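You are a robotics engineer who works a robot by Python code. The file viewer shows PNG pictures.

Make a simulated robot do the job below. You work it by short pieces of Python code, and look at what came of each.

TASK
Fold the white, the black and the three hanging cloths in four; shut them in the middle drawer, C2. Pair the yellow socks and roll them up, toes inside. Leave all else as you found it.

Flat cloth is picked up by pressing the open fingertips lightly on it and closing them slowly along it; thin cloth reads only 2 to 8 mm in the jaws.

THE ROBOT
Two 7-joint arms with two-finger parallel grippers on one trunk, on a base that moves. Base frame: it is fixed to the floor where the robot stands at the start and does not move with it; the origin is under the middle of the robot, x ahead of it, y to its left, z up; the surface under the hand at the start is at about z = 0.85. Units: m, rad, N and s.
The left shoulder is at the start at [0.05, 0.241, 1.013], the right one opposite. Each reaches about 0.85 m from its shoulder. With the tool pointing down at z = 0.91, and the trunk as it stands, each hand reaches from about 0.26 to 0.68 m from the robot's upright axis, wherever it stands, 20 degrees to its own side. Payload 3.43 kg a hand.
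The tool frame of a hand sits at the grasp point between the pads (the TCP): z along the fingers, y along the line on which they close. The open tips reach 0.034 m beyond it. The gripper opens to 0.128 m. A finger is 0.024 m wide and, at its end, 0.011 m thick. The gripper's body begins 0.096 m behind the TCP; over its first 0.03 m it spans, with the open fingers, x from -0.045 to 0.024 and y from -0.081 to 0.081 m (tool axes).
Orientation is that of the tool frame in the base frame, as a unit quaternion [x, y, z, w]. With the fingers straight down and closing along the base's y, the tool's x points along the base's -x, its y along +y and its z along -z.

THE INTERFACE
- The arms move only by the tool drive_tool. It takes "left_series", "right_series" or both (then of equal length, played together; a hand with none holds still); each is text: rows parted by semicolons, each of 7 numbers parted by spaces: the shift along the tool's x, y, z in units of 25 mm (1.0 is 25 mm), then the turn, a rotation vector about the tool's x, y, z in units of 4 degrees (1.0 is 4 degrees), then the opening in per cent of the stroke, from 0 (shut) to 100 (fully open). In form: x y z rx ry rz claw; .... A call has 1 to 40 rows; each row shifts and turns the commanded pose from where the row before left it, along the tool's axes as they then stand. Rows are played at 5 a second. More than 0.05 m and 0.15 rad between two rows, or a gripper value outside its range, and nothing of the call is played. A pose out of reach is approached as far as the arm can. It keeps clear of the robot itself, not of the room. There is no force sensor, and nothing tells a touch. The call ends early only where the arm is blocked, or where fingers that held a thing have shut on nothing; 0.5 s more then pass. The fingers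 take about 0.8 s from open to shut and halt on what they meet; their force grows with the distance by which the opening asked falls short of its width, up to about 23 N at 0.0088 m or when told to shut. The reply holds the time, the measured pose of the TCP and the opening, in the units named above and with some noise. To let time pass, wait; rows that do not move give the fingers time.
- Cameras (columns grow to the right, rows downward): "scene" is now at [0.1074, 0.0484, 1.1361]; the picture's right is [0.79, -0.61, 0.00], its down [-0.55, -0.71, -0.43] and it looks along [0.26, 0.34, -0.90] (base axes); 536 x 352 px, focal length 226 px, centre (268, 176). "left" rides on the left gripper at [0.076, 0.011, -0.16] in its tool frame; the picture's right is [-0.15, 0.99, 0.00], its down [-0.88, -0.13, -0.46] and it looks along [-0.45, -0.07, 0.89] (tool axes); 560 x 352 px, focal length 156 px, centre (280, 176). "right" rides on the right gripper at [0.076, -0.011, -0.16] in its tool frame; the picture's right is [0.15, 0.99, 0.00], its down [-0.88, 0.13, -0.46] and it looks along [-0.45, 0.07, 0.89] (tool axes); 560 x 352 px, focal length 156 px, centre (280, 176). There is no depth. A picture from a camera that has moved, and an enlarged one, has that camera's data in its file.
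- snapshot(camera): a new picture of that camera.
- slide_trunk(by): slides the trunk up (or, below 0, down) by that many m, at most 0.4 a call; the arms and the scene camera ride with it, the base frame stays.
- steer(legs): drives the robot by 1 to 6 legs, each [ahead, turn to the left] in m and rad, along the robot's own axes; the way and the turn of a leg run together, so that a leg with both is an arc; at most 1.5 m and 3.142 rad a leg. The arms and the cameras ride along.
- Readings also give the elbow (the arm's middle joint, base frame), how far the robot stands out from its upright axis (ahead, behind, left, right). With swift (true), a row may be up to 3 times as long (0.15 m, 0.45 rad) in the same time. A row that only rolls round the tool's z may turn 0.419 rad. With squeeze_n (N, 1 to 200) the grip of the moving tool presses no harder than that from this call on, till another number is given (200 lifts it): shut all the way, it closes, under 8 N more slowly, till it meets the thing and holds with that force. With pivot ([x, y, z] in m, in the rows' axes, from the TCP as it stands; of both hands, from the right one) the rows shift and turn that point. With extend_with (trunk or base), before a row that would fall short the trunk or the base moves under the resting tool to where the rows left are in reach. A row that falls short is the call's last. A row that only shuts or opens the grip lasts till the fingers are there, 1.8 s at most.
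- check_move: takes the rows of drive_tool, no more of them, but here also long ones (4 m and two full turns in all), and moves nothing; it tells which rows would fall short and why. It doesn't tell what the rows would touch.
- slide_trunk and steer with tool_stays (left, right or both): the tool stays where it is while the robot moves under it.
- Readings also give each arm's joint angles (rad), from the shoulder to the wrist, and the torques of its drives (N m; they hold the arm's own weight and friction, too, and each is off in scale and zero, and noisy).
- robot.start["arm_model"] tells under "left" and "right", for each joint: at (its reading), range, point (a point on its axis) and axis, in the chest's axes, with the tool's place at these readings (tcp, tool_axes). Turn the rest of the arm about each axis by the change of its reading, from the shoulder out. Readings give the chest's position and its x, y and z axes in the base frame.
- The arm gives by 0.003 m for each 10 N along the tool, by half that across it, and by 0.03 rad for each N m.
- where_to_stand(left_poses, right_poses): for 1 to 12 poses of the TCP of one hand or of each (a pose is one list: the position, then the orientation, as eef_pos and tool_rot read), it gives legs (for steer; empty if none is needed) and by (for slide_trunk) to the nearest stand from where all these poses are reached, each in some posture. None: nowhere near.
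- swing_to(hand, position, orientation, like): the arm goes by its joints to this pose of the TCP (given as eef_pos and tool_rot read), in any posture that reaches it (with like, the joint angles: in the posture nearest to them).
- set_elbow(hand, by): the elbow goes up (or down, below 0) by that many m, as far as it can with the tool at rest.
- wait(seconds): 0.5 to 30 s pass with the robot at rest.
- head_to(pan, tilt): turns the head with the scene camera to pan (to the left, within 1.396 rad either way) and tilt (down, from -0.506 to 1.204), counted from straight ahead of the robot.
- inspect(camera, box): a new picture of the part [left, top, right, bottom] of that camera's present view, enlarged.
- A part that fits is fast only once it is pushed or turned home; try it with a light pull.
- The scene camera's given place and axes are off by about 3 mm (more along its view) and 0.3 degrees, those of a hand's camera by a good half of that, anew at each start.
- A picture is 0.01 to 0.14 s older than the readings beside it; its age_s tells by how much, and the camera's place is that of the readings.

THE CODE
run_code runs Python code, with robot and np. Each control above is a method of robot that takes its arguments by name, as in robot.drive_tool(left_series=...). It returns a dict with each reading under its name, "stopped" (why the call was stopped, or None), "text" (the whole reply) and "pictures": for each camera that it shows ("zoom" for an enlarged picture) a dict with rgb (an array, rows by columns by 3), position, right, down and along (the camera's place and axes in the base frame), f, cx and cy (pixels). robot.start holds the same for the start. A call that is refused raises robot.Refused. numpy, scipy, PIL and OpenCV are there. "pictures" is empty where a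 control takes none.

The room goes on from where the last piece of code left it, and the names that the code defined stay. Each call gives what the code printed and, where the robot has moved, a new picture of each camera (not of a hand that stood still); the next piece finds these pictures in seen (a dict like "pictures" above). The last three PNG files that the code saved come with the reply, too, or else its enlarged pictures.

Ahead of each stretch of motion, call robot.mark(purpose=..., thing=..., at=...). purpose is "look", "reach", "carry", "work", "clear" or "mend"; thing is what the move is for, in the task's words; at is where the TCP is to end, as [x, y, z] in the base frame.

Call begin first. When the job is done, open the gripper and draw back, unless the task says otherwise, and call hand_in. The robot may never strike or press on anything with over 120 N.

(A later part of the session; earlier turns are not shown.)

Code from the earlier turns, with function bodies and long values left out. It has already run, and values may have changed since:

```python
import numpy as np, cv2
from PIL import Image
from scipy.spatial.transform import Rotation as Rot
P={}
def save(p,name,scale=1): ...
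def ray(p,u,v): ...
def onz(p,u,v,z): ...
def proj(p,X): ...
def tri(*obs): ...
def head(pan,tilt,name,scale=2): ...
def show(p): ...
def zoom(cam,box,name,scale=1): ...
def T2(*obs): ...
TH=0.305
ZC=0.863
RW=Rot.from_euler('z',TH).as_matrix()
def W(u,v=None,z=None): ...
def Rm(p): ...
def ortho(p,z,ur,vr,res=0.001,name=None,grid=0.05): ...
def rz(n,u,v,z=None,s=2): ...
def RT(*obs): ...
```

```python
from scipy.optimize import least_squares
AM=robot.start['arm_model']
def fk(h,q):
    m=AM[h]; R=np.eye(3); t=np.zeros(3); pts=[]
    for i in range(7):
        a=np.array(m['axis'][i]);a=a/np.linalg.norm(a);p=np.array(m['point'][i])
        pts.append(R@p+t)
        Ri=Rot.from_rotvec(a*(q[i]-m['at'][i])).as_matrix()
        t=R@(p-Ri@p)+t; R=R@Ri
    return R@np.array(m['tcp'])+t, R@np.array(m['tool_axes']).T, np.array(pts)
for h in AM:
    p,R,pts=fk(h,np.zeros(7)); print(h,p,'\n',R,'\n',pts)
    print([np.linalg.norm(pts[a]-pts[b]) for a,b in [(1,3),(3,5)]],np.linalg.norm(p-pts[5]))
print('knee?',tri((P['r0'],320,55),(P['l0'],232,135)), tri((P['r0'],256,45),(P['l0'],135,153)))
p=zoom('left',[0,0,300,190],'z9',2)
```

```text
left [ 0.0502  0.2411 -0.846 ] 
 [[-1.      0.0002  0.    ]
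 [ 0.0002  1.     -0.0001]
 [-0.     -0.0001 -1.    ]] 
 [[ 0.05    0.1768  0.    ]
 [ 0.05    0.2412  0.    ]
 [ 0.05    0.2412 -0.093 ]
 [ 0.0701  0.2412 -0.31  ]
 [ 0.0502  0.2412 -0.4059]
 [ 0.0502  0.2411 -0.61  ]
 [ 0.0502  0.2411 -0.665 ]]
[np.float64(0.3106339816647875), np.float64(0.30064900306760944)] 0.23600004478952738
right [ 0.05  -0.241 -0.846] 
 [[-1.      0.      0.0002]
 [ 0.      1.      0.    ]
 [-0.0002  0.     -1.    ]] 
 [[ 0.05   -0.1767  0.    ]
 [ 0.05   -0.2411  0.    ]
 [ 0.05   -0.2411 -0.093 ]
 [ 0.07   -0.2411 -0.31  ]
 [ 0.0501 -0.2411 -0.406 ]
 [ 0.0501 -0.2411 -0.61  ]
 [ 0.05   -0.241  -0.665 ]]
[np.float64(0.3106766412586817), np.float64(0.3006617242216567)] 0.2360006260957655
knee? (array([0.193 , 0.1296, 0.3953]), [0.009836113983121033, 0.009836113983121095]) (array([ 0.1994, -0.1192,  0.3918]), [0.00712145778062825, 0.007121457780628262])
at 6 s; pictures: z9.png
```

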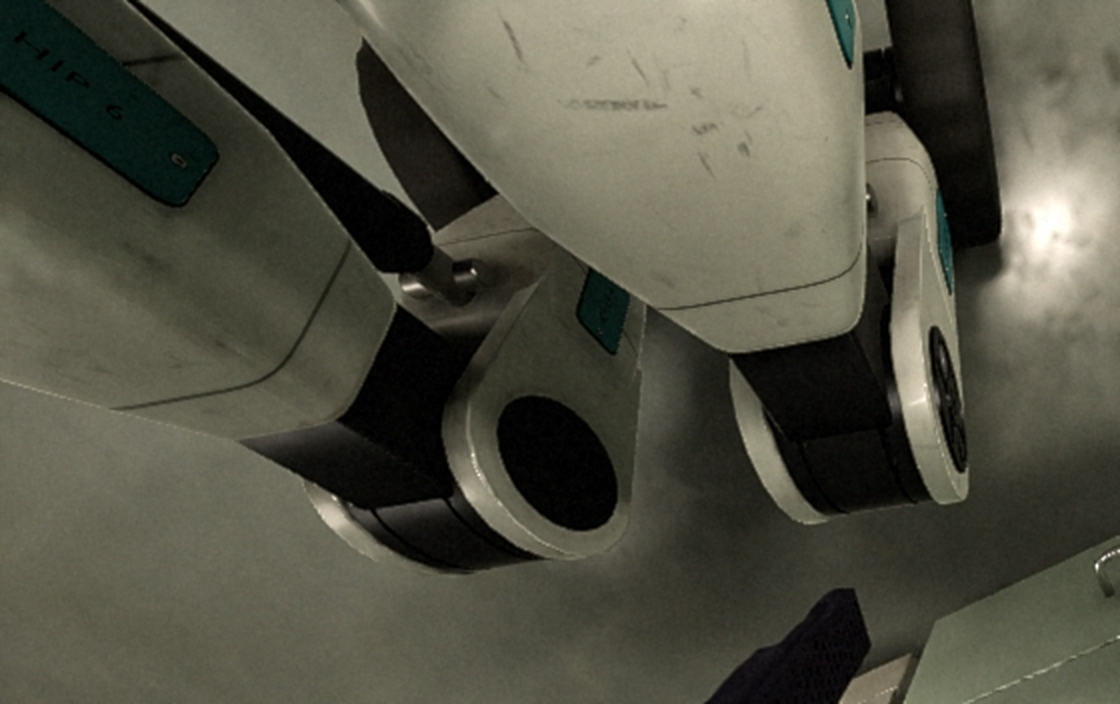

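```python
from scipy.interpolate import PchipInterpolator, CubicSpline
from scipy.spatial.transform import RotationSpline, Slerp
ST={}; CMD={}; OPEN={'left':0.128,'right':0.128}
def meas(h): return Rm(ST[h+'_eef_pos']), RW.T@Rot.from_quat(ST[h+'_tool_rot']).as_matrix()
def upd(r,reset=()):
    ST.update({k:v for k,v in r.items() if k not in('pictures','text')})
    for h in reset: CMD[h]=meas(h)
def rob():
    x,y,hd=ST['robot x, y, heading']; p=Rm([x,y,0]); return p[0],p[1],hd-TH
def rep(full=False):
    print('t',ST['t'],'stopped',ST['stopped'],'robot(U,V,hd)',np.round(rob(),4),'chest z',ST['chest position'][2],'out',ST['stands out'])
    for h in('left','right'):
        p,R=meas(h); e=p-CMD[h][0]; a=Rot.from_matrix(R@CMD[h][1].T).as_rotvec()
        print(' ',h,'p',p,'err mm',np.round(e*1000,1),'rot err',np.round(a,3),'gap',ST[h+'_finger_gap'],'elbow',np.round(Rm(ST[h+'_elbow']),3))
        print('     q',ST[h+'_joint angles'],'tau',ST[h+'_joint torques'])
        if full: print('     z',R[:,2],'y',R[:,1])
def ori(z,y):
    z=np.array(z,float);z/=np.linalg.norm(z);y=np.array(y,float);y-=z*(y@z);y/=np.linalg.norm(y)
    return np.stack([np.cross(y,z),y,z],1)
def rotz(a): return Rot.from_euler('z',a).as_matrix()
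def rax(ax,a): ax=np.array(ax,float); return Rot.from_rotvec(ax/np.linalg.norm(ax)*a).as_matrix()
def sample(h,keys,n,smooth=True):
    # keys: (row index, pos, R, opening m); None keeps the last value
    p0,R0=CMD[h]; ks=[(0,p0,R0,OPEN[h])]
    for k in keys:
        l=ks[-1]; ks.append((k[0],l[1] if k[1] is None else np.array(k[1],float),l[2] if k[2] is None else k[2],l[3] if k[3] is None else k[3]))
    t=np.array([k[0] for k in ks],float); tt=np.minimum(np.arange(1,n+1),t[-1])
    ps=np.array([k[1] for k in ks]); os_=np.array([k[3] for k in ks])
    if smooth and len(ks)>2: pp=PchipInterpolator(t,ps)(tt)
    else: pp=np.stack([np.interp(tt,t,ps[:,i]) for i in range(3)],1)
    RR=Slerp(t,Rot.from_matrix(np.array([k[2] for k in ks])))(tt).as_matrix()
    return list(zip(pp,RR,np.interp(tt,t,os_)))
def torows(h,poses,strict=True):
    p,R=CMD[h]; rows=[]
    for i,(pn,Rn,o) in enumerate(poses):
        d=R.T@(pn-p); w=Rot.from_matrix(R.T@Rn).as_rotvec()
        lim=0.415 if (np.linalg.norm(w[:2])<1e-5 and np.linalg.norm(d)<1e-5) else 0.1495
        if strict and (np.linalg.norm(d)>0.0499 or np.linalg.norm(w)>lim): raise ValueError('%s row %d too long %.3f %.3f'%(h,i+1,np.linalg.norm(d),np.linalg.norm(w)))
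        rows.append(' '.join('%.4f'%x for x in [*(d/0.025),*(w/np.radians(4)),np.clip(o/0.128*100,0,100)])); p,R=pn,Rn
    return '; '.join(rows)
def play(poses,check=False,**kw):
    args={h+'_series':torows(h,ps) for h,ps in poses.items()}
    if check:
        r=robot.check_move(**args); print(r['text']); return r
    r=robot.drive_tool(**args,**kw); upd(r); LAST['r']=r
    for h,ps in poses.items(): CMD[h]=(ps[-1][0],ps[-1][1]); OPEN[h]=ps[-1][2]
    extra=[l for l in r['text'].split('\n') if not any(l.startswith(s) for s in('t:','left_','right_','trunk travel','robot x','stands out','chest','head pan'))]
    if extra: print('NOTE:',extra)
    return r
LAST={}
def go(left=None,right=None,check=False,smooth=True,**kw):
    ks={h:k for h,k in(('left',left),('right',right)) if k}
    n=int(max(k[-1][0] for k in ks.values()))
    return play({h:sample(h,k,n,smooth) for h,k in ks.items()},check,**kw)
def mark(purpose,thing,at): robot.mark(purpose=purpose,thing=thing,at=[float(x) for x in W(at)])
upd(robot.start,('left','right'))
mark('reach','white cloth',(0.45,0.40,0.90))
r=robot.slide_trunk(by=0.14,tool_stays='right'); upd(r,('left','right')); rep(True)
```

```text
t 8.5 stopped None robot(U,V,hd) [ 0.0004 -0.0002 -0.305 ] chest z 1.1528 out [0.48, 0.28, 0.55, 0.33]
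  left p [0.2587 0.1623 0.7364] err mm [0. 0. 0.] rot err [0. 0. 0.] gap 0.128 elbow [0.172 0.45  0.956]
     q [-0.188, 0.92, -0.607, 2.489, 0.567, -1.681, 1.011] tau [1.3, 4.92, 2.65, 5.28, 0.04, -0.07, -0.03]
     z [ 0.  0. -1.] y [0.3003 0.9538 0.    ]
  right p [ 0.4233 -0.1187  0.999 ] err mm [0. 0. 0.] rot err [0. 0. 0.] gap 0.128 elbow [ 0.24  -0.353  1.274]
     q [1.991, 0.14, -1.836, 1.504, -1.138, 1.414, -1.868] tau [14.41, 1.09, 9.38, -1.19, -0.02, 0.18, -0.19]
     z [-0.0006 -0.0019 -1.    ] y [ 0.3003  0.9538 -0.002 ]
at 9 s; pictures: scene, left
```

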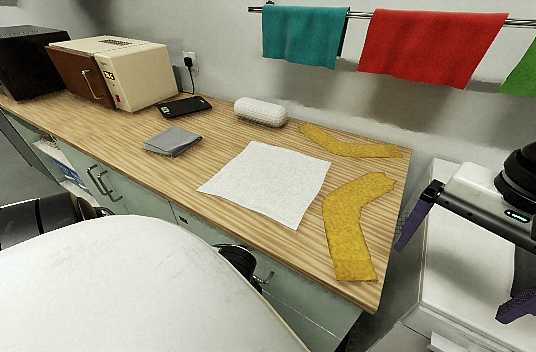

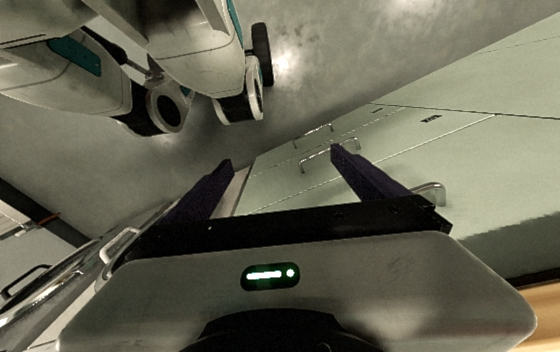

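```python
P['b1']=seen['scene'];P['l1']=seen['left']
p=zoom('left',[280,80,480,220],'z10',2)
p=zoom('scene',[240,0,380,90],'z11',2)
p=zoom('scene',[345,0,536,120],'z12',2)
```

```text
at 9 s; pictures: z10.png, z11.png, z12.png
```

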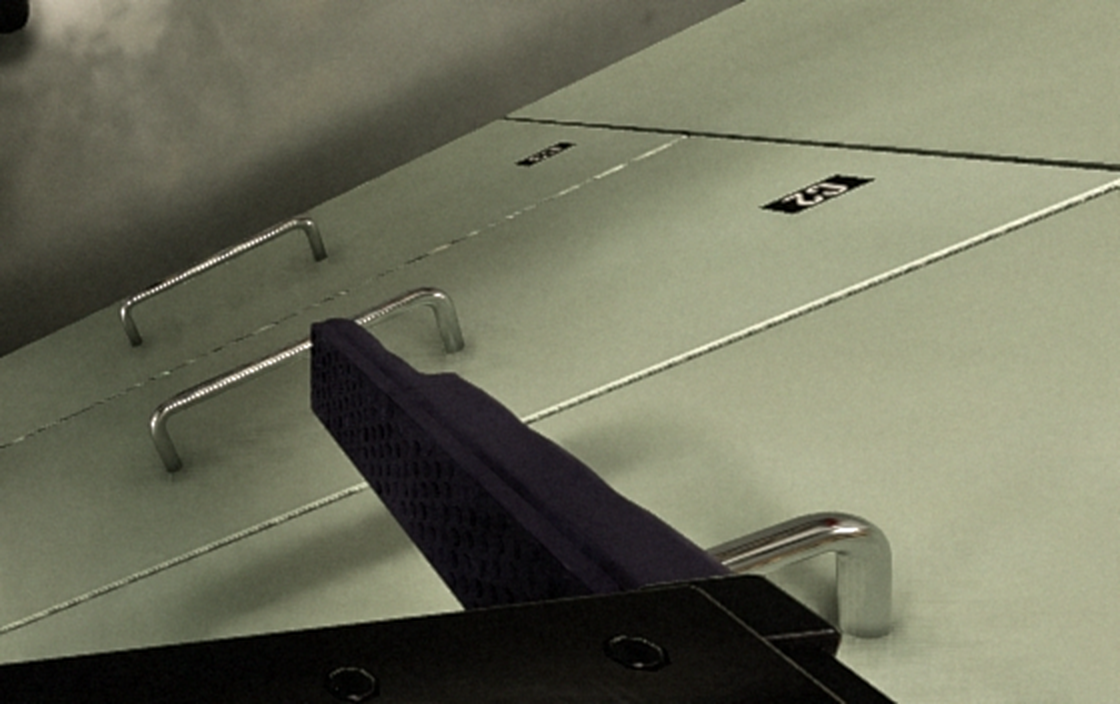

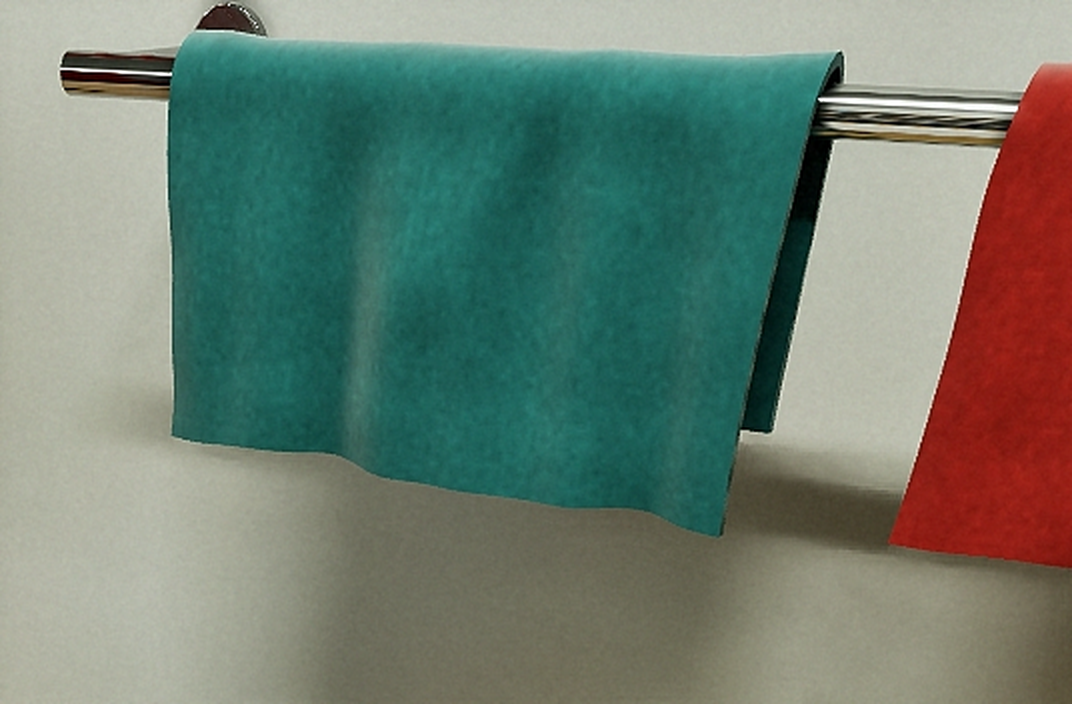

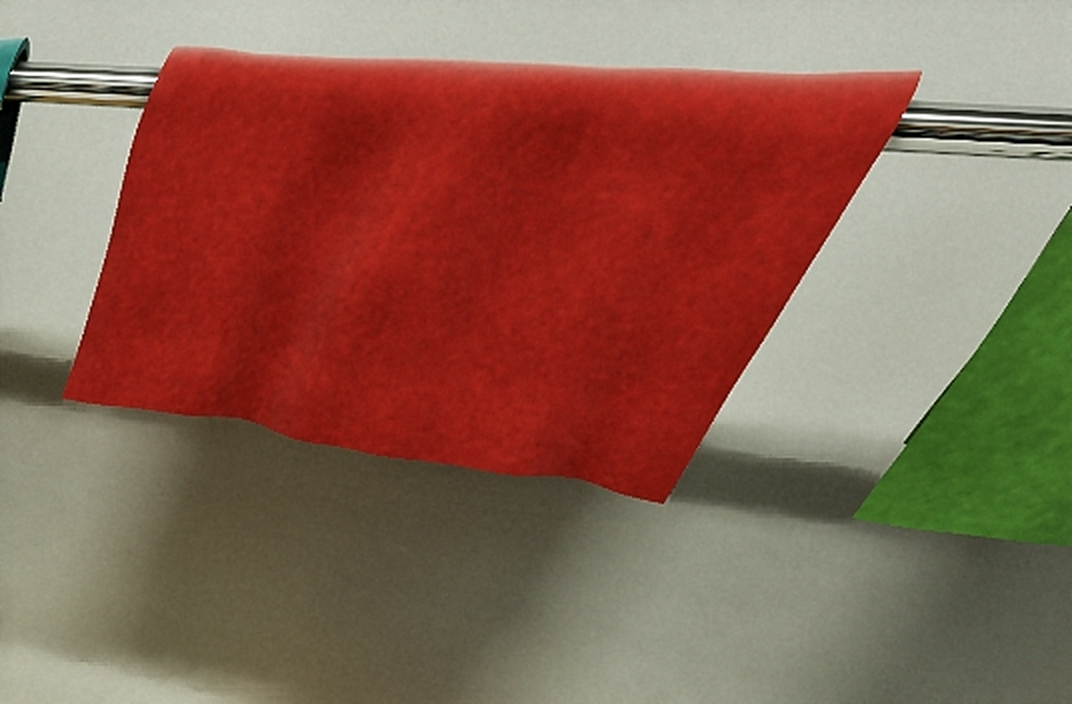

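```python
print('C2 handle root L',RT(('z6',449,400),('z10',455,348)))
print('C2 handle root R',RT(('z6',128,523),('z10',174,468)))
print('C2 handle bend L',RT(('z6',436,343),('z10',436,297)))
print('C2 handle bend R',RT(('z6',112,468),('z10',159,417)))
print('C2 lower left',RT(('z6',665,153),('z10',688,134)))
print('C3 lower left',RT(('z6',428,132),('z10',503,118)))
def onU(n,u,v,U,s=2):
    o,d=ray(P[n],u/s,v/s);o=Rm(o);d=Rm(d);return o+d*(U-o[0])/d[0]
print('C2 top',onU('z10',800,311,0.39),onU('z6',900,418,0.39))
def RT1(*obs):
    X,e=tri(*[(P[n],u/s,v/s) for n,u,v,s in obs]); return Rm(X),np.round(e,4)
print('teal BL',RT1(('z11',173,436,2),('z1',99,226,1)))
print('teal BR',RT1(('z11',720,536,2),('z1',433,225,1)))
print('teal back BR',RT1(('z11',771,433,2),('z1',452,185,1)))
print('teal top R',RT1(('z11',838,52,2),('z1',448,52,1)))
print('red BL',RT1(('z12',64,399,2),('z2',44,217,1)))
print('red BR',RT1(('z12',664,503,2),('z2',338,217,1)))
print('red TR',RT1(('z12',920,72,2),('z2',346,56,1)))
print('green BL',RT1(('z12',852,517,2),('z2',405,210,1)))
print('rail end',RT1(('z11',63,73,2),('z1',27,67,1)))
# ready poses in the robot's own frame
def rf(x,y,z):
    U,V,h=rob(); return np.array([U,V,0])+rotz(h)@np.array([x,y,z])
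DL=ori((0,0,-1),(1,0,0)); DR=ori((0,0,-1),(-1,0,0))  # down, closing along U, cameras outward
h0=rob()[2]
kl=[(4,rf(0.17,0.38,0.83),rotz(h0)@rotz(1.1)@DL,0.11),(8,rf(0.20,0.42,0.98),rotz(h0)@rotz(0.6)@DL,0.09),(13,rf(0.35,0.24,1.02),rotz(h0)@DL,0.06)]
kr=[(13,rf(0.37,-0.18,1.02),rotz(h0)@DR,0.06)]
print([k[1] for k in kl])
go(kl,kr,check=True)
```

```text
C2 handle root L (array([0.3978, 0.3312, 0.4901]), array([0.0004, 0.0004]))
C2 handle root R (array([0.3967, 0.1696, 0.4933]), array([0.0004, 0.0004]))
C2 handle bend L (array([0.3655, 0.329 , 0.4907]), array([0.0004, 0.0004]))
C2 handle bend R (array([0.3683, 0.1734, 0.4832]), array([0.0003, 0.0003]))
C2 lower left (array([0.3961, 0.5491, 0.3422]), array([0.0001, 0.0001]))
C3 lower left (array([0.3993, 0.555 , 0.0929]), array([0.0001, 0.0001]))
C2 top [0.39   0.423  0.5913] [0.39   0.4061 0.5862]
teal BL (array([0.852 , 0.4792, 1.1211]), array([0.0016, 0.0016]))
teal BR (array([0.8438, 0.2261, 1.1166]), array([0.0019, 0.0019]))
teal back BR (array([0.8789, 0.2236, 1.146 ]), array([0.0021, 0.0021]))
teal top R (array([0.8652, 0.2217, 1.2641]), array([0.0024, 0.0024]))
red BL (array([0.8502, 0.164 , 1.1208]), array([0.0021, 0.0021]))
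red BR (array([ 0.8548, -0.0915,  1.1136]), array([0.0027, 0.0027]))
red TR (array([ 0.8814, -0.1011,  1.2633]), array([0.0024, 0.0024]))
green BL (array([ 0.8668, -0.1561,  1.1163]), array([0.0024, 0.0024]))
rail end (array([0.8565, 0.533 , 1.2489]), array([0.0015, 0.0015]))
[array([0.2767, 0.3112, 0.83  ]), array([0.3173, 0.3403, 0.98  ]), array([0.4064, 0.1236, 1.02  ])]
Traceback (most recent call last):
  File "code15", line 30, in <module>
    go(kl,kr,check=True)
    ~~^^^^^^^^^^^^^^^^^^
  File "code13", line 55, in go
    return play({h:sample(h,k,n,smooth) for h,k in ks.items()},check,**kw)
  File "code13", line 43, in play
    args={h+'_series':torows(h,ps) for h,ps in poses.items()}
                      ~~~~~~^^^^^^
  File "code13", line 39, in torows
    if strict and (np.linalg.norm(d)>0.0499 or np.linalg.norm(w)>lim): raise ValueError('%s row %d too long %.3f %.3f'%(h,i+1,np.linalg.norm(d),np.linalg.norm(w)))
                                                                       ^^^^^^^^^^^^^^^^^^^^^^^^^^^^^^^^^^^^^^^^^^^^^^^^^^^^^^^^^^^^^^^^^^^^^^^^^^^^^^^^^^^^^^^^^^^^
ValueError: left row 1 too long 0.054 0.118
at 9 s; pictures: none, as the robot has not moved
```

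```python
kl=[(5,rf(0.17,0.38,0.83),rotz(h0)@rotz(1.1)@DL,0.11),(10,rf(0.21,0.41,0.98),rotz(h0)@rotz(0.6)@DL,0.09),(16,rf(0.35,0.24,1.02),rotz(h0)@DL,0.06)]
kr=[(16,rf(0.37,-0.18,1.02),rotz(h0)@DR,0.06)]
go(kl,kr,check=True)
```

```text
Traceback (most recent call last):
  File "code16", line 4, in <module>
    go(kl,kr,check=True)
    ~~^^^^^^^^^^^^^^^^^^
  File "code13", line 55, in go
    return play({h:sample(h,k,n,smooth) for h,k in ks.items()},check,**kw)
  File "code13", line 43, in play
    args={h+'_series':torows(h,ps) for h,ps in poses.items()}
                      ~~~~~~^^^^^^
  File "code13", line 39, in torows
    if strict and (np.linalg.norm(d)>0.0499 or np.linalg.norm(w)>lim): raise ValueError('%s row %d too long %.3f %.3f'%(h,i+1,np.linalg.norm(d),np.linalg.norm(w)))
                                                                       ^^^^^^^^^^^^^^^^^^^^^^^^^^^^^^^^^^^^^^^^^^^^^^^^^^^^^^^^^^^^^^^^^^^^^^^^^^^^^^^^^^^^^^^^^^^^
ValueError: left row 15 too long 0.051 0.100
at 9 s; pictures: none, as the robot has not moved
```

```python
def plan(left=None,right=None,v=0.04,w=0.135,ov=0.03,ramp=1.5,lin=False,start=None):
    ws={h:k for h,k in(('left',left),('right',right)) if k}
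    m=max(len(k) for k in ws.values()); K={}
    for h,keys in ws.items():
        ks=[(CMD[h][0],CMD[h][1],OPEN[h]) if start is None else start[h]]
        for k in list(keys)+[(None,None,None)]*(m-len(keys)):
            k=tuple(k)+(None,)*(3-len(k)); l=ks[-1]
            ks.append((l[0] if k[0] is None else np.array(k[0],float),l[1] if k[1] is None else k[1],l[2] if k[2] is None else k[2]))
        K[h]=ks
    def cost(a,b): return max(np.linalg.norm(a[0]-b[0])/v,Rot.from_matrix(a[1].T@b[1]).magnitude()/w,abs(a[2]-b[2])/ov,1e-4)
    s=np.concatenate([[0],np.cumsum([max(cost(K[h][i],K[h][i+1]) for h in K) for i in range(m)])])
    F={}
    for h,ks in K.items():
        ps=np.array([k[0] for k in ks])
        fp=PchipInterpolator(s,ps) if (m>1 and not lin) else (lambda t,ps=ps: np.stack([np.interp(t,s,ps[:,i]) for i in range(3)],1))
        F[h]=(fp,Slerp(s,Rot.from_matrix(np.array([k[1] for k in ks]))),np.array([k[2] for k in ks]))
    ss=np.linspace(0,s[-1],600); c=np.zeros(599)
    for h,(fp,fr,os_) in F.items():
        R=fr(ss); c=np.maximum.reduce([c,np.linalg.norm(np.diff(fp(ss),axis=0),axis=1)/v,(R[:-1].inv()*R[1:]).magnitude()/w,np.abs(np.diff(np.interp(ss,s,os_)))/ov])
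    C=np.concatenate([[0],np.cumsum(c+1e-9)]); n=max(1,int(np.ceil(C[-1])))
    while True:
        i=np.arange(n)+0.5; sp=np.minimum(1,np.minimum(i,n-i)/max(ramp,1e-6))
        if sp.sum()>=C[-1]-1e-6: break
        n+=1
    t=np.clip(np.interp(np.cumsum(sp)/sp.sum()*C[-1],C,ss),0,s[-1])
    return {h:list(zip(fp(t),fr(t).as_matrix(),np.interp(t,s,os_))) for h,(fp,fr,os_) in F.items()}
def cat(*pl):
    return {h:sum([p[h] for p in pl],[]) for h in pl[0]}
def endof(pl): return {h:ps[-1] for h,ps in pl.items()}
def run(pl,check=False,**kw):
    n=len(next(iter(pl.values())))
    if check:
        if n>40:
            idx=np.unique(np.round(np.linspace(0,n-1,40)).astype(int)); pl={h:[ps[i] for i in idx] for h,ps in pl.items()}
        r=robot.check_move(**{h+'_series':torows(h,ps,False) for h,ps in pl.items()}); print(n,'rows:',r['text']); return r
    for h,ps in pl.items(): torows(h,ps)
    k=int(np.ceil(n/40)); b=np.round(np.linspace(0,n,k+1)).astype(int)
    for i in range(k):
        r=play({h:ps[b[i]:b[i+1]] for h,ps in pl.items()},**kw)
        if r['stopped']: print('STOPPED',r['stopped']); break
    return r
def mv(left=None,right=None,check=False,v=0.04,w=0.135,ov=0.03,ramp=1.5,lin=False,**kw):
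    return run(plan(left,right,v,w,ov,ramp,lin),check,**kw)
pl=plan([k[1:] for k in kl],[(0.5*(CMD['right'][0]+kr[0][1]),rotz(h0)@rotz(-1.0)@DR,0.11),(0.25*CMD['right'][0]+0.75*kr[0][1],rotz(h0)@rotz(-0.55)@DR,0.09),kr[0][1:]])
run(pl,True)
```

```text
17 rows: left hand would fall short: row 2, 3, 4, 5, 6, 7, 8, 9, 10 (row 2: joint 4 at its end (1 is at the shoulder); short by 0.03 m and 0.07 rad; another posture of the arm reaches the last pose; with extend_with the robot looks for a place from which the rows are in reach)
right hand would fall short: row 13, 14, 15, 16 (row 13: joint 6, 7 at its end (1 is at the shoulder); short by 0.006 m and 0.087 rad; another posture of the arm reaches the last pose; with extend_with the robot looks for a place from which the rows are in reach)
at 9 s; pictures: scene
```

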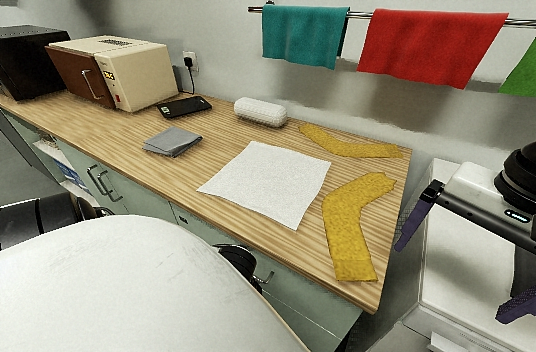

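```python
def axes0(h):
    m=AM[h];R=np.eye(3);out=[]
    for i in range(7):
        a=np.array(m['axis'][i]);a/=np.linalg.norm(a);out.append(R@a);R=R@Rot.from_rotvec(a*(-m['at'][i])).as_matrix()
    return np.round(out,2)
AX={h:np.round(axes0(h)) for h in AM}; print(AX)
LIM=np.array(AM['left']['range'])
RT0=np.diag([-1.,1,-1])
def Rv(a,q): return Rot.from_rotvec(np.outer(np.atleast_1d(q),a)).as_matrix()
E0=np.array([0.02,0,-0.31]);F0=np.array([-0.02,0,-0.30])
qq=np.linspace(0.133,3.1,600); 
def wvec(h,q4): return E0+Rv(AX[h][3],q4)@F0
DD=np.linalg.norm(wvec('left',qq),axis=1); print(DD[0],np.interp(2.513,qq,DD))
def wrap(a,lo=-np.pi): return (a-lo)%(2*np.pi)+lo
def ik_all(h,p,R,n=120):
    # p,R in chest frame; returns array of solutions, elbow positions, swivel
    sg=1 if h=='left' else -1; S=np.array([0.05,0.241*sg,0]); w=p-0.236*R[:,2]-S; d=np.linalg.norm(w)
    if d>DD[0] or d<np.interp(2.513,qq,DD): return np.zeros((0,7)),np.zeros((0,3)),d
    q4=np.interp(d,DD[::-1],qq[::-1]); w0=wvec(h,q4)[0]
    Ra=Rot.align_vectors([w/d],[w0/d])[0].as_matrix()
    Rs=Rv(w/d,np.linspace(-np.pi,np.pi,n,endpoint=False))@Ra
    e=Rot.from_matrix(Rs).as_euler('YXZ'); s=[AX[h][0][1],AX[h][1][0],AX[h][2][2]]
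    e2=np.stack([e[:,0]+np.pi,np.pi-e[:,1],e[:,2]+np.pi],1)
    Rw=np.transpose(Rs@Rv(AX[h][3],q4)[0],(0,2,1))@R@RT0.T
    k=int(np.argmax(abs(AX[h][5]))); f=Rot.from_matrix(Rw).as_euler('Z'+'XYZ'[k]+'Z'); f2=np.stack([f[:,0]+np.pi,-f[:,1],f[:,2]+np.pi],1)
    t=[AX[h][4][2],AX[h][5][k],AX[h][6][2]]
    Q=np.concatenate([np.column_stack([wrap(a*s),np.full(n,q4),wrap(b*t)]) for a in(e,e2) for b in(f,f2)])
    El=np.tile(S+Rs@E0,(4,1)); ok=((Q>LIM[:,0])&(Q<LIM[:,1])).all(1)
    return Q[ok],El[ok],d
import warnings; warnings.filterwarnings('ignore')
def tochest(p,R,base=None):
    U,V,hd,cz=base if base is not None else (*rob(),ST['chest position'][2])
    Z=rotz(hd); return Z.T@(np.array(p)-[U,V,cz]),Z.T@R
def marg(Q): 
    M=np.minimum(Q-LIM[:,0],LIM[:,1]-Q); M[:,3]=9; return M.min(1)
def ikinfo(h,p,R,base=None,pr=True,near=None):
    Q,El,d=ik_all(h,*tochest(p,R,base)); sg=1 if h=='left' else -1
    ok=El[:,1]*sg>0.12; Q,El=Q[ok],El[ok]
    if len(Q)==0:
        if pr: print(h,np.round(p,3),'NONE d=%.3f'%d)
        return None
    m=marg(Q); out=[]
    for sgn in(1,-1):
        i=np.where(Q[:,5]*sgn>0)[0]
        if len(i):
            j=i[np.argmax(m[i])]; out.append((m[j],Q[j],El[j]))
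            if pr: print(h,np.round(p,3),'d=%.3f'%d,'margin %.2f'%m[j],np.round(Q[j],2),'elbow',np.round(El[j],2),'n',len(i))
    return out
for h in AM:
    Q,El,d=ik_all(h,*tochest(*CMD[h])); j=np.argmin(abs(Q-ST[h+'_joint angles']).sum(1)); print(Q[j],ST[h+'_joint angles'])
B=(0.09,0.25,0,1.153)
for z in(0.897,1.0):
  for U in(0.45,0.6,0.73):
    ikinfo('left',(U,0.41,z),DL,B); ikinfo('left',(U,0.41,z),DR,B)
print()
for z in(0.897,1.0):
  for U in(0.45,0.6,0.73):
    ikinfo('right',(U,0.16,z),DR,B); ikinfo('right',(U,0.16,z),DL,B)
```

```text
{'left': array([[ 0., -1.,  0.],
       [ 1.,  0.,  0.],
       [-0., -0.,  1.],
       [-0., -1.,  0.],
       [-0.,  0.,  1.],
       [-0., -1.,  0.],
       [-0.,  0.,  1.]]), 'right': array([[ 0., -1.,  0.],
       [-1.,  0., -0.],
       [ 0.,  0., -1.],
       [-0., -1., -0.],
       [ 0.,  0., -1.],
       [-0., -1.,  0.],
       [ 0.,  0., -1.]])}
0.6113101118050991 0.22681973401557842
[-0.1849  0.9267 -0.6124  2.4905  0.5709 -1.6755  1.0158] [-0.188, 0.92, -0.607, 2.489, 0.567, -1.681, 1.011]
[ 1.9781  0.1425 -1.8204  1.5059 -1.1524  1.4257 -1.8605] [1.991, 0.14, -1.836, 1.504, -1.138, 1.414, -1.868]
left [0.45  0.41  0.897] d=0.321 margin 0.14 [ 2.24  0.53 -2.41  2.17 -1.27  0.91  2.86] elbow [0.27 0.39 0.16] n 31
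left [0.45  0.41  0.897] d=0.321 margin 0.65 [ 1.82  0.76 -1.92  2.17  1.62 -1.33 -0.2 ] elbow [0.28 0.44 0.05] n 31
left [0.45  0.41  0.897] d=0.321 margin 0.65 [ 1.82  0.76 -1.92  2.17 -1.52  1.33 -0.2 ] elbow [0.28 0.44 0.05] n 31
left [0.45  0.41  0.897] d=0.321 margin 0.14 [ 2.24  0.53 -2.41  2.17  1.87 -0.91  2.86] elbow [0.27 0.39 0.16] n 31
left [0.6   0.41  0.897] d=0.468 margin 0.51 [ 1.84  0.51 -2.03  1.53 -1.32  1.27  2.49] elbow [0.32 0.38 0.06] n 31
left [0.6   0.41  0.897] d=0.468 margin 0.65 [ 1.76  0.54 -1.91  1.53  1.75 -1.34 -0.63] elbow [0.32 0.38 0.05] n 31
left [0.6   0.41  0.897] d=0.468 margin 0.65 [ 1.76  0.54 -1.91  1.53 -1.39  1.34 -0.63] elbow [0.32 0.38 0.05] n 31
left [0.6   0.41  0.897] d=0.468 margin 0.51 [ 1.84  0.51 -2.03  1.53  1.83 -1.27  2.49] elbow [0.32 0.38 0.06] n 31
left [0.73  0.41  0.897] d=0.596 margin 0.54 [ 1.61  0.14 -1.84  0.58 -1.33  1.46  1.99] elbow [0.36 0.27 0.01] n 73
left [0.73  0.41  0.897] d=0.596 margin 0.54 [ 1.61  0.14 -1.84  0.58  1.81 -1.46 -1.15] elbow [0.36 0.27 0.01] n 84
left [0.73  0.41  0.897] d=0.596 margin 0.54 [ 1.61  0.14 -1.84  0.58 -1.33  1.46 -1.15] elbow [0.36 0.27 0.01] n 73
left [0.73  0.41  0.897] d=0.596 margin 0.54 [ 1.61  0.14 -1.84  0.58  1.81 -1.46  1.99] elbow [0.36 0.27 0.01] n 84
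left [0.45 0.41 1.  ] d=0.331 margin 0.29 [ 2.44  0.61 -2.27  2.13 -1.01  1.16  2.71] elbow [0.23 0.41 0.19] n 36
left [0.45 0.41 1.  ] d=0.331 margin 0.60 [ 2.14  0.75 -1.92  2.13  1.95 -1.41 -0.3 ] elbow [0.26 0.44 0.12] n 36
left [0.45 0.41 1.  ] d=0.331 margin 0.60 [ 2.14  0.75 -1.92  2.13 -1.19  1.41 -0.3 ] elbow [0.26 0.44 0.12] n 36
left [0.45 0.41 1.  ] d=0.331 margin 0.29 [ 2.44  0.61 -2.27  2.13  2.13 -1.16  2.71] elbow [0.23 0.41 0.19] n 36
left [0.6  0.41 1.  ] d=0.474 margin 0.56 [ 2.03  0.51 -2.    1.5  -1.15  1.43  2.44] elbow [0.3  0.38 0.12] n 28
left [0.6  0.41 1.  ] d=0.474 margin 0.57 [ 2.03  0.51 -2.    1.5   1.99 -1.43 -0.7 ] elbow [0.3  0.38 0.12] n 28
left [0.6  0.41 1.  ] d=0.474 margin 0.57 [ 2.03  0.51 -2.    1.5  -1.15  1.43 -0.7 ] elbow [0.3  0.38 0.12] n 28
left [0.6  0.41 1.  ] d=0.474 margin 0.56 [ 2.03  0.51 -2.    1.5   1.99 -1.43  2.44] elbow [0.3  0.38 0.12] n 28
left [0.73 0.41 1.  ] d=0.601 margin 0.44 [ 1.84  0.07 -2.13  0.49 -0.98  1.57  1.92] elbow [0.35 0.25 0.07] n 87
left [0.73 0.41 1.  ] d=0.601 margin 0.44 [ 1.84  0.07 -2.13  0.49  2.16 -1.57 -1.22] elbow [0.35 0.25 0.07] n 97
left [0.73 0.41 1.  ] d=0.601 margin 0.44 [ 1.84  0.07 -2.13  0.49 -0.98  1.57 -1.22] elbow [0.35 0.25 0.07] n 87
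left [0.73 0.41 1.  ] d=0.601 margin 0.44 [ 1.84  0.07 -2.13  0.49  2.16 -1.57  1.92] elbow [0.35 0.25 0.07] n 97

right [0.45  0.16  0.897] d=0.345 margin 0.13 [ 2.31  0.19 -2.44  2.07 -1.03  0.74  2.87] elbow [ 0.29 -0.29  0.19] n 10
right [0.45  0.16  0.897] d=0.345 margin 0.68 [ 1.8   0.52 -1.88  2.07  1.66 -1.3  -0.06] elbow [ 0.32 -0.38  0.06] n 33
right [0.45  0.16  0.897] d=0.345 margin 0.68 [ 1.8   0.52 -1.88  2.07 -1.49  1.3  -0.06] elbow [ 0.32 -0.38  0.06] n 33
right [0.45  0.16  0.897] d=0.345 margin 0.13 [ 2.31  0.19 -2.44  2.07  2.11 -0.74  2.87] elbow [ 0.29 -0.29  0.19] n 10
right [0.6   0.16  0.897] d=0.485 margin 0.44 [ 1.89  0.3  -2.11  1.44 -1.19  1.19  2.56] elbow [ 0.34 -0.32  0.08] n 35
right [0.6   0.16  0.897] d=0.485 margin 0.66 [ 1.76  0.35 -1.91  1.44  1.78 -1.33 -0.54] elbow [ 0.34 -0.33  0.05] n 35
right [0.6   0.16  0.897] d=0.485 margin 0.66 [ 1.76  0.35 -1.91  1.44 -1.36  1.33 -0.54] elbow [ 0.34 -0.33  0.05] n 35
right [0.6   0.16  0.897] d=0.485 margin 0.44 [ 1.89  0.3  -2.11  1.44  1.95 -1.19  2.56] elbow [ 0.34 -0.32  0.08] n 35
right [0.73  0.16  0.897] d=0.609 margin 0.29 [ 1.54 -0.11 -1.57  0.29 -1.58  1.54  1.97] elbow [ 0.36 -0.19 -0.01] n 87
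right [0.73  0.16  0.897] d=0.609 margin 0.29 [ 1.54 -0.11 -1.57  0.29  1.56 -1.54 -1.17] elbow [ 0.36 -0.19 -0.01] n 98
right [0.73  0.16  0.897] d=0.609 margin 0.29 [ 1.54 -0.11 -1.57  0.29 -1.58  1.54 -1.17] elbow [ 0.36 -0.19 -0.01] n 87
right [0.73  0.16  0.897] d=0.609 margin 0.29 [ 1.54 -0.11 -1.57  0.29  1.56 -1.54  1.97] elbow [ 0.36 -0.19 -0.01] n 98
right [0.45 0.16 1.  ] d=0.355 margin 0.26 [ 2.48  0.33 -2.28  2.04 -0.84  1.03  2.74] elbow [ 0.24 -0.33  0.23] n 19
right [0.45 0.16 1.  ] d=0.355 margin 0.66 [ 2.14  0.51 -1.91  2.04  2.01 -1.33 -0.18] elbow [ 0.29 -0.38  0.15] n 32
right [0.45 0.16 1.  ] d=0.355 margin 0.66 [ 2.14  0.51 -1.91  2.04 -1.13  1.33 -0.18] elbow [ 0.29 -0.38  0.15] n 32
right [0.45 0.16 1.  ] d=0.355 margin 0.26 [ 2.48  0.33 -2.28  2.04  2.3  -1.03  2.74] elbow [ 0.24 -0.33  0.23] n 19
right [0.6  0.16 1.  ] d=0.491 margin 0.50 [ 2.07  0.3  -2.07  1.41 -1.03  1.36  2.5 ] elbow [ 0.32 -0.32  0.14] n 31
right [0.6  0.16 1.  ] d=0.491 margin 0.59 [ 2.01  0.33 -1.97  1.41  2.02 -1.42 -0.61] elbow [ 0.32 -0.32  0.12] n 31
right [0.6  0.16 1.  ] d=0.491 margin 0.59 [ 2.01  0.33 -1.97  1.41 -1.12  1.42 -0.61] elbow [ 0.32 -0.32  0.12] n 31
right [0.6  0.16 1.  ] d=0.491 margin 0.50 [ 2.07  0.3  -2.07  1.41  2.11 -1.36  2.5 ] elbow [ 0.32 -0.32  0.14] n 31
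right [0.73 0.16 1.  ] NONE d=0.615
right [0.73 0.16 1.  ] NONE d=0.615
at 9 s; pictures: none, as the robot has not moved
```

```python
h0=rob()[2]
for pts in ([(0.19,0.40,0.80),(0.22,0.48,0.93),(0.35,0.26,1.02)],[(0.20,0.42,0.79),(0.25,0.47,0.92),(0.36,0.26,1.02)]):
    kl=[(rf(*pts[0]),rotz(h0+1.5)@DL,0.11),(rf(*pts[1]),rotz(h0+1.1)@DL,0.09),(rf(*pts[2]),rotz(h0)@DL,0.06)]
    kr=[(rf(0.42,-0.05,1.005),rotz(h0+1.05)@DL,0.11),(rf(0.40,-0.11,1.012),rotz(h0+0.55)@DL,0.09),(rf(0.37,-0.18,1.02),rotz(h0)@DL,0.06)]
    pl=plan(kl,kr); run(pl,True)
    for p,R,o in pl['left'][::2]:
        o=ikinfo('left',p,R,pr=False)
        print(np.round(p,3),[ (round(a[0],2),np.round(a[1],1)) for a in (o or []) if a[1][5]<0])
```

```text
20 rows: every row is in reach
[0.261 0.175 0.738] [(np.float64(0.71), array([ 1. ,  1.2, -1.9,  2.5,  0.7, -1.3,  1.5]))]
[0.276 0.247 0.755] []
[0.296 0.311 0.79 ] [(np.float64(0.71), array([ 0.9,  1.9, -1.6,  2.5,  1.1, -1. ,  0.7]))]
[0.32  0.357 0.843] [(np.float64(0.53), array([ 1.1,  2. , -1.5,  2.4,  1.4, -1.1,  0.2]))]
[0.345 0.387 0.908] [(np.float64(0.48), array([ 1.5,  2.1, -1.6,  2.3,  1.6, -1.5, -0.2]))]
[0.365 0.387 0.949] [(np.float64(0.51), array([ 1.2,  2.1, -1.2,  2.2,  1.7, -1.5, -0.4]))]
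[0.382 0.359 0.979] [(np.float64(0.53), array([ 0.9,  2. , -0.8,  2.2,  1.9, -1.4, -0.6]))]
[0.396 0.304 1.002] [(np.float64(0.56), array([ 0.5,  2. , -0.4,  2.2,  1.9, -1.4, -0.7]))]
[0.406 0.231 1.016] [(np.float64(0.55), array([-0.1,  2. ,  0.3,  2.2,  2. , -1.5, -0.6]))]
[0.412 0.155 1.02 ] [(np.float64(0.5), array([-0.7,  2.1,  0.9,  2.2,  2. , -1.5, -0.6]))]
20 rows: every row is in reach
[0.261 0.175 0.737] [(np.float64(0.71), array([ 0.9,  1.2, -1.9,  2.5,  0.7, -1.3,  1.5]))]
[0.277 0.248 0.746] [(np.float64(0.85), array([-0.3,  1.5, -0.6,  2.5,  0.8, -1.1,  1.1]))]
[0.301 0.316 0.77 ] [(np.float64(0.76), array([ 0.7,  1.8, -1.5,  2.4,  1. , -0.9,  0.7]))]
[0.333 0.353 0.816] [(np.float64(0.63), array([ 1. ,  1.9, -1.6,  2.3,  1.3, -1.1,  0.3]))]
[0.364 0.369 0.883] [(np.float64(0.59), array([ 1.3,  2. , -1.5,  2.3,  1.5, -1.4, -0. ]))]
[0.386 0.371 0.934] [(np.float64(0.59), array([ 1. ,  2. , -1.1,  2.2,  1.7, -1.4, -0.3]))]
[0.4   0.347 0.968] [(np.float64(0.58), array([ 0.7,  2. , -0.7,  2.2,  1.8, -1.4, -0.5]))]
[0.412 0.298 0.995] [(np.float64(0.58), array([ 0.3,  2. , -0.3,  2.2,  1.9, -1.4, -0.6]))]
[0.419 0.228 1.014] [(np.float64(0.56), array([-0.2,  2. ,  0.3,  2.2,  2. , -1.5, -0.6]))]
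[0.422 0.152 1.02 ] [(np.float64(0.46), array([-0.7,  2.1,  0.9,  2.2,  2. , -1.5, -0.6]))]
at 9 s; pictures: scene
```

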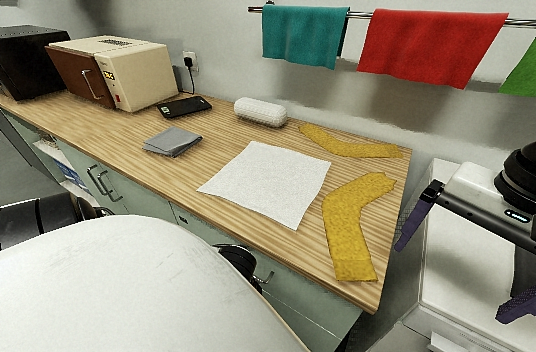

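```python
pts=[(0.175,0.42,0.80),(0.17,0.50,0.93),(0.35,0.26,1.02)]
kl=[(rf(*pts[0]),rotz(h0+1.55)@DL,0.08),(rf(*pts[1]),rotz(h0+1.3)@DL,0.06),(rf(*pts[2]),rotz(h0)@DL,0.06)]
pl=plan(kl,kr); r=run(pl,True)
print(np.round([p for p,R,o in pl['left']],3))
if 'every row' in r['text']:
    mark('reach','white cloth',kl[-1][0]); run(pl); rep()
```

```text
22 rows: every row is in reach
[[0.261 0.175 0.737]
 [0.267 0.213 0.741]
 [0.274 0.25  0.75 ]
 [0.281 0.285 0.764]
 [0.287 0.319 0.781]
 [0.294 0.35  0.802]
 [0.299 0.375 0.83 ]
 [0.302 0.396 0.862]
 [0.306 0.414 0.896]
 [0.311 0.425 0.926]
 [0.318 0.424 0.942]
 [0.325 0.418 0.956]
 [0.333 0.407 0.969]
 [0.342 0.39  0.981]
 [0.351 0.368 0.992]
 [0.361 0.339 1.001]
 [0.372 0.304 1.009]
 [0.383 0.267 1.014]
 [0.392 0.23  1.017]
 [0.401 0.193 1.019]
 [0.41  0.155 1.02 ]
 [0.412 0.143 1.02 ]]
NOTE: ["left joints allow a turn about the tool's z of: [2.443, -3.84]", "right joints allow a turn about the tool's z of: [3.665, -2.618]"]
t 15.8 stopped None robot(U,V,hd) [ 0.0004 -0.0002 -0.305 ] chest z 1.1538 out [0.44, 0.28, 0.53, 0.51]
  left p [0.4115 0.1419 1.0209] err mm [-0.9 -0.8  0.9] rot err [ 0.003 -0.001  0.   ] gap 0.061 elbow [0.279 0.393 1.352]
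     q [-0.379, 2.33, 0.522, 2.18, 2.175, -1.211, -0.73] tau [6.53, 4.78, 4.2, -3.35, -0.22, 0.15, -0.06]
  right p [ 0.2991 -0.2833  1.0214] err mm [-0.2 -0.3  1.4] rot err [0.    0.    0.003] gap 0.06 elbow [ 0.085 -0.486  1.317]
     q [2.361, 0.74, -2.133, 2.084, -1.063, 1.339, -0.454] tau [10.05, -3.51, 8.55, -2.07, 0.03, 0.12, -0.18]
at 16 s; pictures: scene, right, left
```

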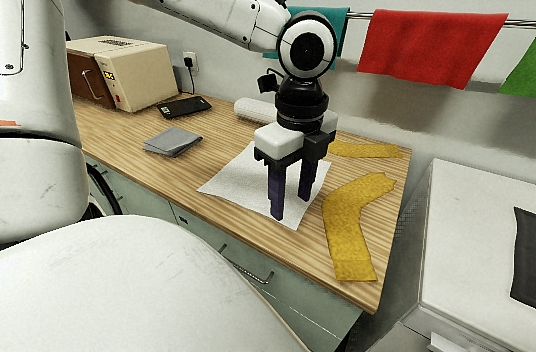

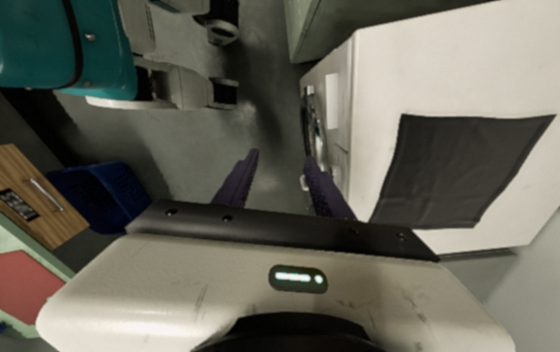

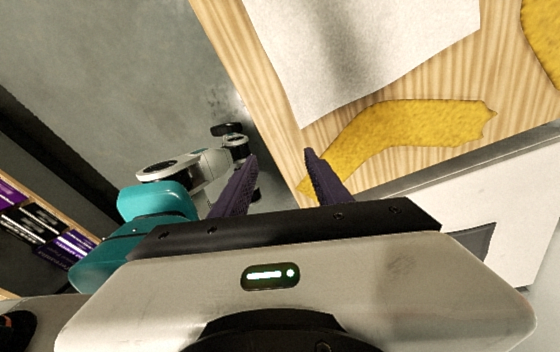

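```python
P['r2']=seen['right'];P['l2']=seen['left'];P['b2']=seen['scene']
for uv in [(150,200),(130,165),(115,230),(60,175)]: print('R',uv,rz('r2',*uv,0.0,1),rz('r2',*uv,0.2,1))
for uv in [(0,90),(110,215),(0,160)]: print('L',uv,rz('l2',*uv,0.0,1))
print('black corner',RT1(('r2',401,114,1),('b2',513,206,1)), RT1(('r2',401,114,1),('a2',484,472,2)),RT1(('r2',556,114,1),('a2',430,374,2)))
ortho('r2',0.0,(-1.6,0.6),(-1.6,0.6),0.003,'o1',0.2)
ortho('l2',0.0,(-1.6,0.6),(-1.0,1.2),0.003,'o2',0.2)
zoom('left',[250,0,560,200],'z13',2);
```

```text
R (150, 200) [-1.0003 -0.8652  0.    ] [-0.7779 -0.7538  0.2   ]
R (130, 165) [-0.9775 -0.5156  0.    ] [-0.7589 -0.4635  0.2   ]
R (115, 230) [-1.555  -1.1594  0.    ] [-1.2385 -0.9982  0.2   ]
R (60, 175) [-1.6151 -0.5087  0.    ] [-1.2884 -0.4577  0.2   ]
L (0, 90) [-1.2074  1.0554  0.    ]
L (110, 215) [-1.4851  0.0088  0.    ]
L (0, 160) [-1.7835  0.7852  0.    ]
black corner (array([ 0.4128, -0.1796,  1.0954]), array([0.0602, 0.0602])) (array([ 0.544 , -0.2762,  0.8483]), array([0.0006, 0.0006])) (array([ 0.8258, -0.3217,  0.8577]), array([0.0035, 0.0035]))
at 16 s; pictures: o1.png, o2.png, z13.png
```

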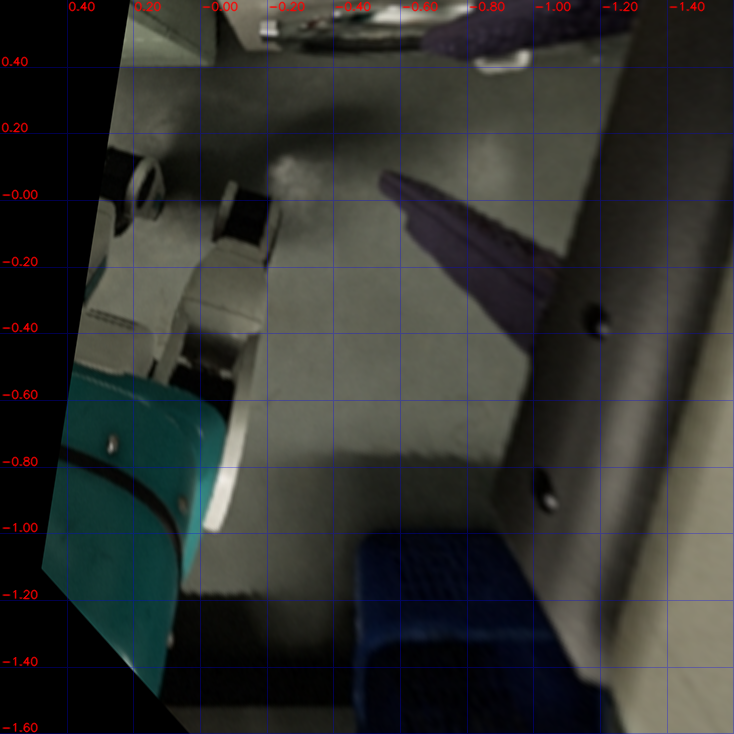

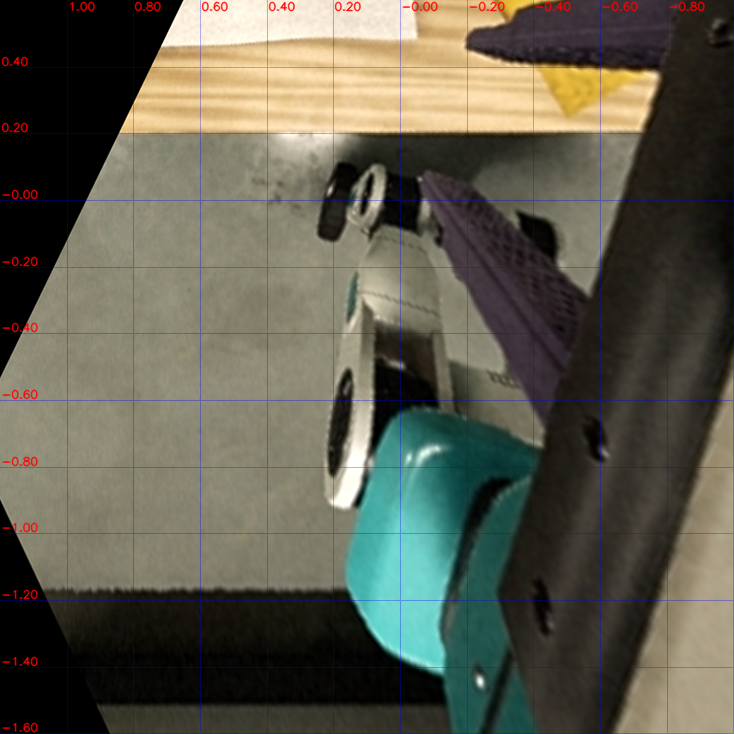

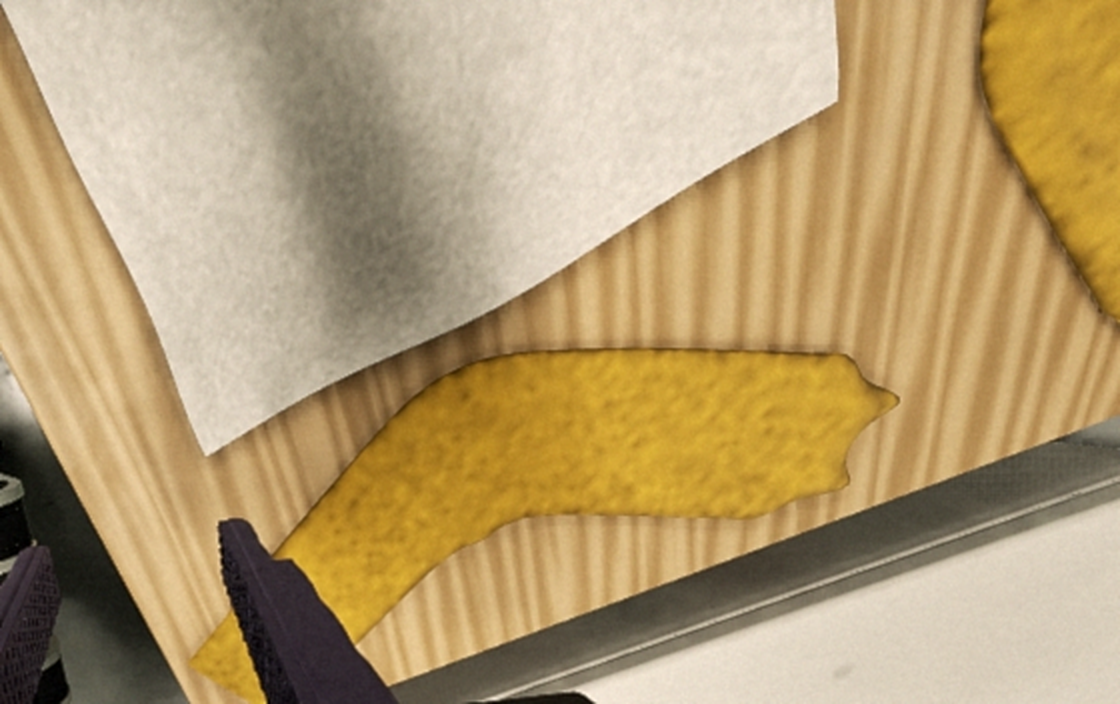

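```python
def steer(legs,**kw):
    r=robot.steer(legs=[[float(a),float(b)] for a,b in legs],**kw); upd(r,('left','right')); LAST['r']=r
    print([l for l in r['text'].split('\n') if not any(l.startswith(s) for s in('t:','left_','right_','trunk travel','robot x','stands out','chest','head pan'))]); return r
mark('reach','white cloth',(0.44,0.52,1.02))
steer([[0,1.876],[0.165,0],[0.157,-1.571]]); rep()
p=head(0.0,0.85,'c1')
```

```text
['stopped in leg 3: the robot was blocked; the commanded pose is now the measured one']
t 31.3 stopped stopped in leg 3: the robot was blocked; the commanded pose is now the measured one robot(U,V,hd) [0.0772 0.2599 0.263 ] chest z 1.1538 out [0.44, 0.28, 0.53, 0.51]
  left p [0.3449 0.5993 1.0205] err mm [0. 0. 0.] rot err [0. 0. 0.] gap 0.061 elbow [0.098 0.741 1.352]
     q [-0.379, 2.33, 0.52, 2.182, 2.173, -1.21, -0.73] tau [6.18, 5.37, 4.44, -3.55, -0.1, 0.04, -0.04]
  right p [0.4773 0.1798 1.0208] err mm [0. 0. 0.] rot err [0. 0. 0.] gap 0.06 elbow [ 0.406 -0.106  1.316]
     q [2.358, 0.742, -2.131, 2.087, -1.066, 1.337, -0.452] tau [10.43, -3.93, 8.31, -2.19, -0.04, 0.22, -0.14]
at 33 s; pictures: scene, right, left, c1.png
```

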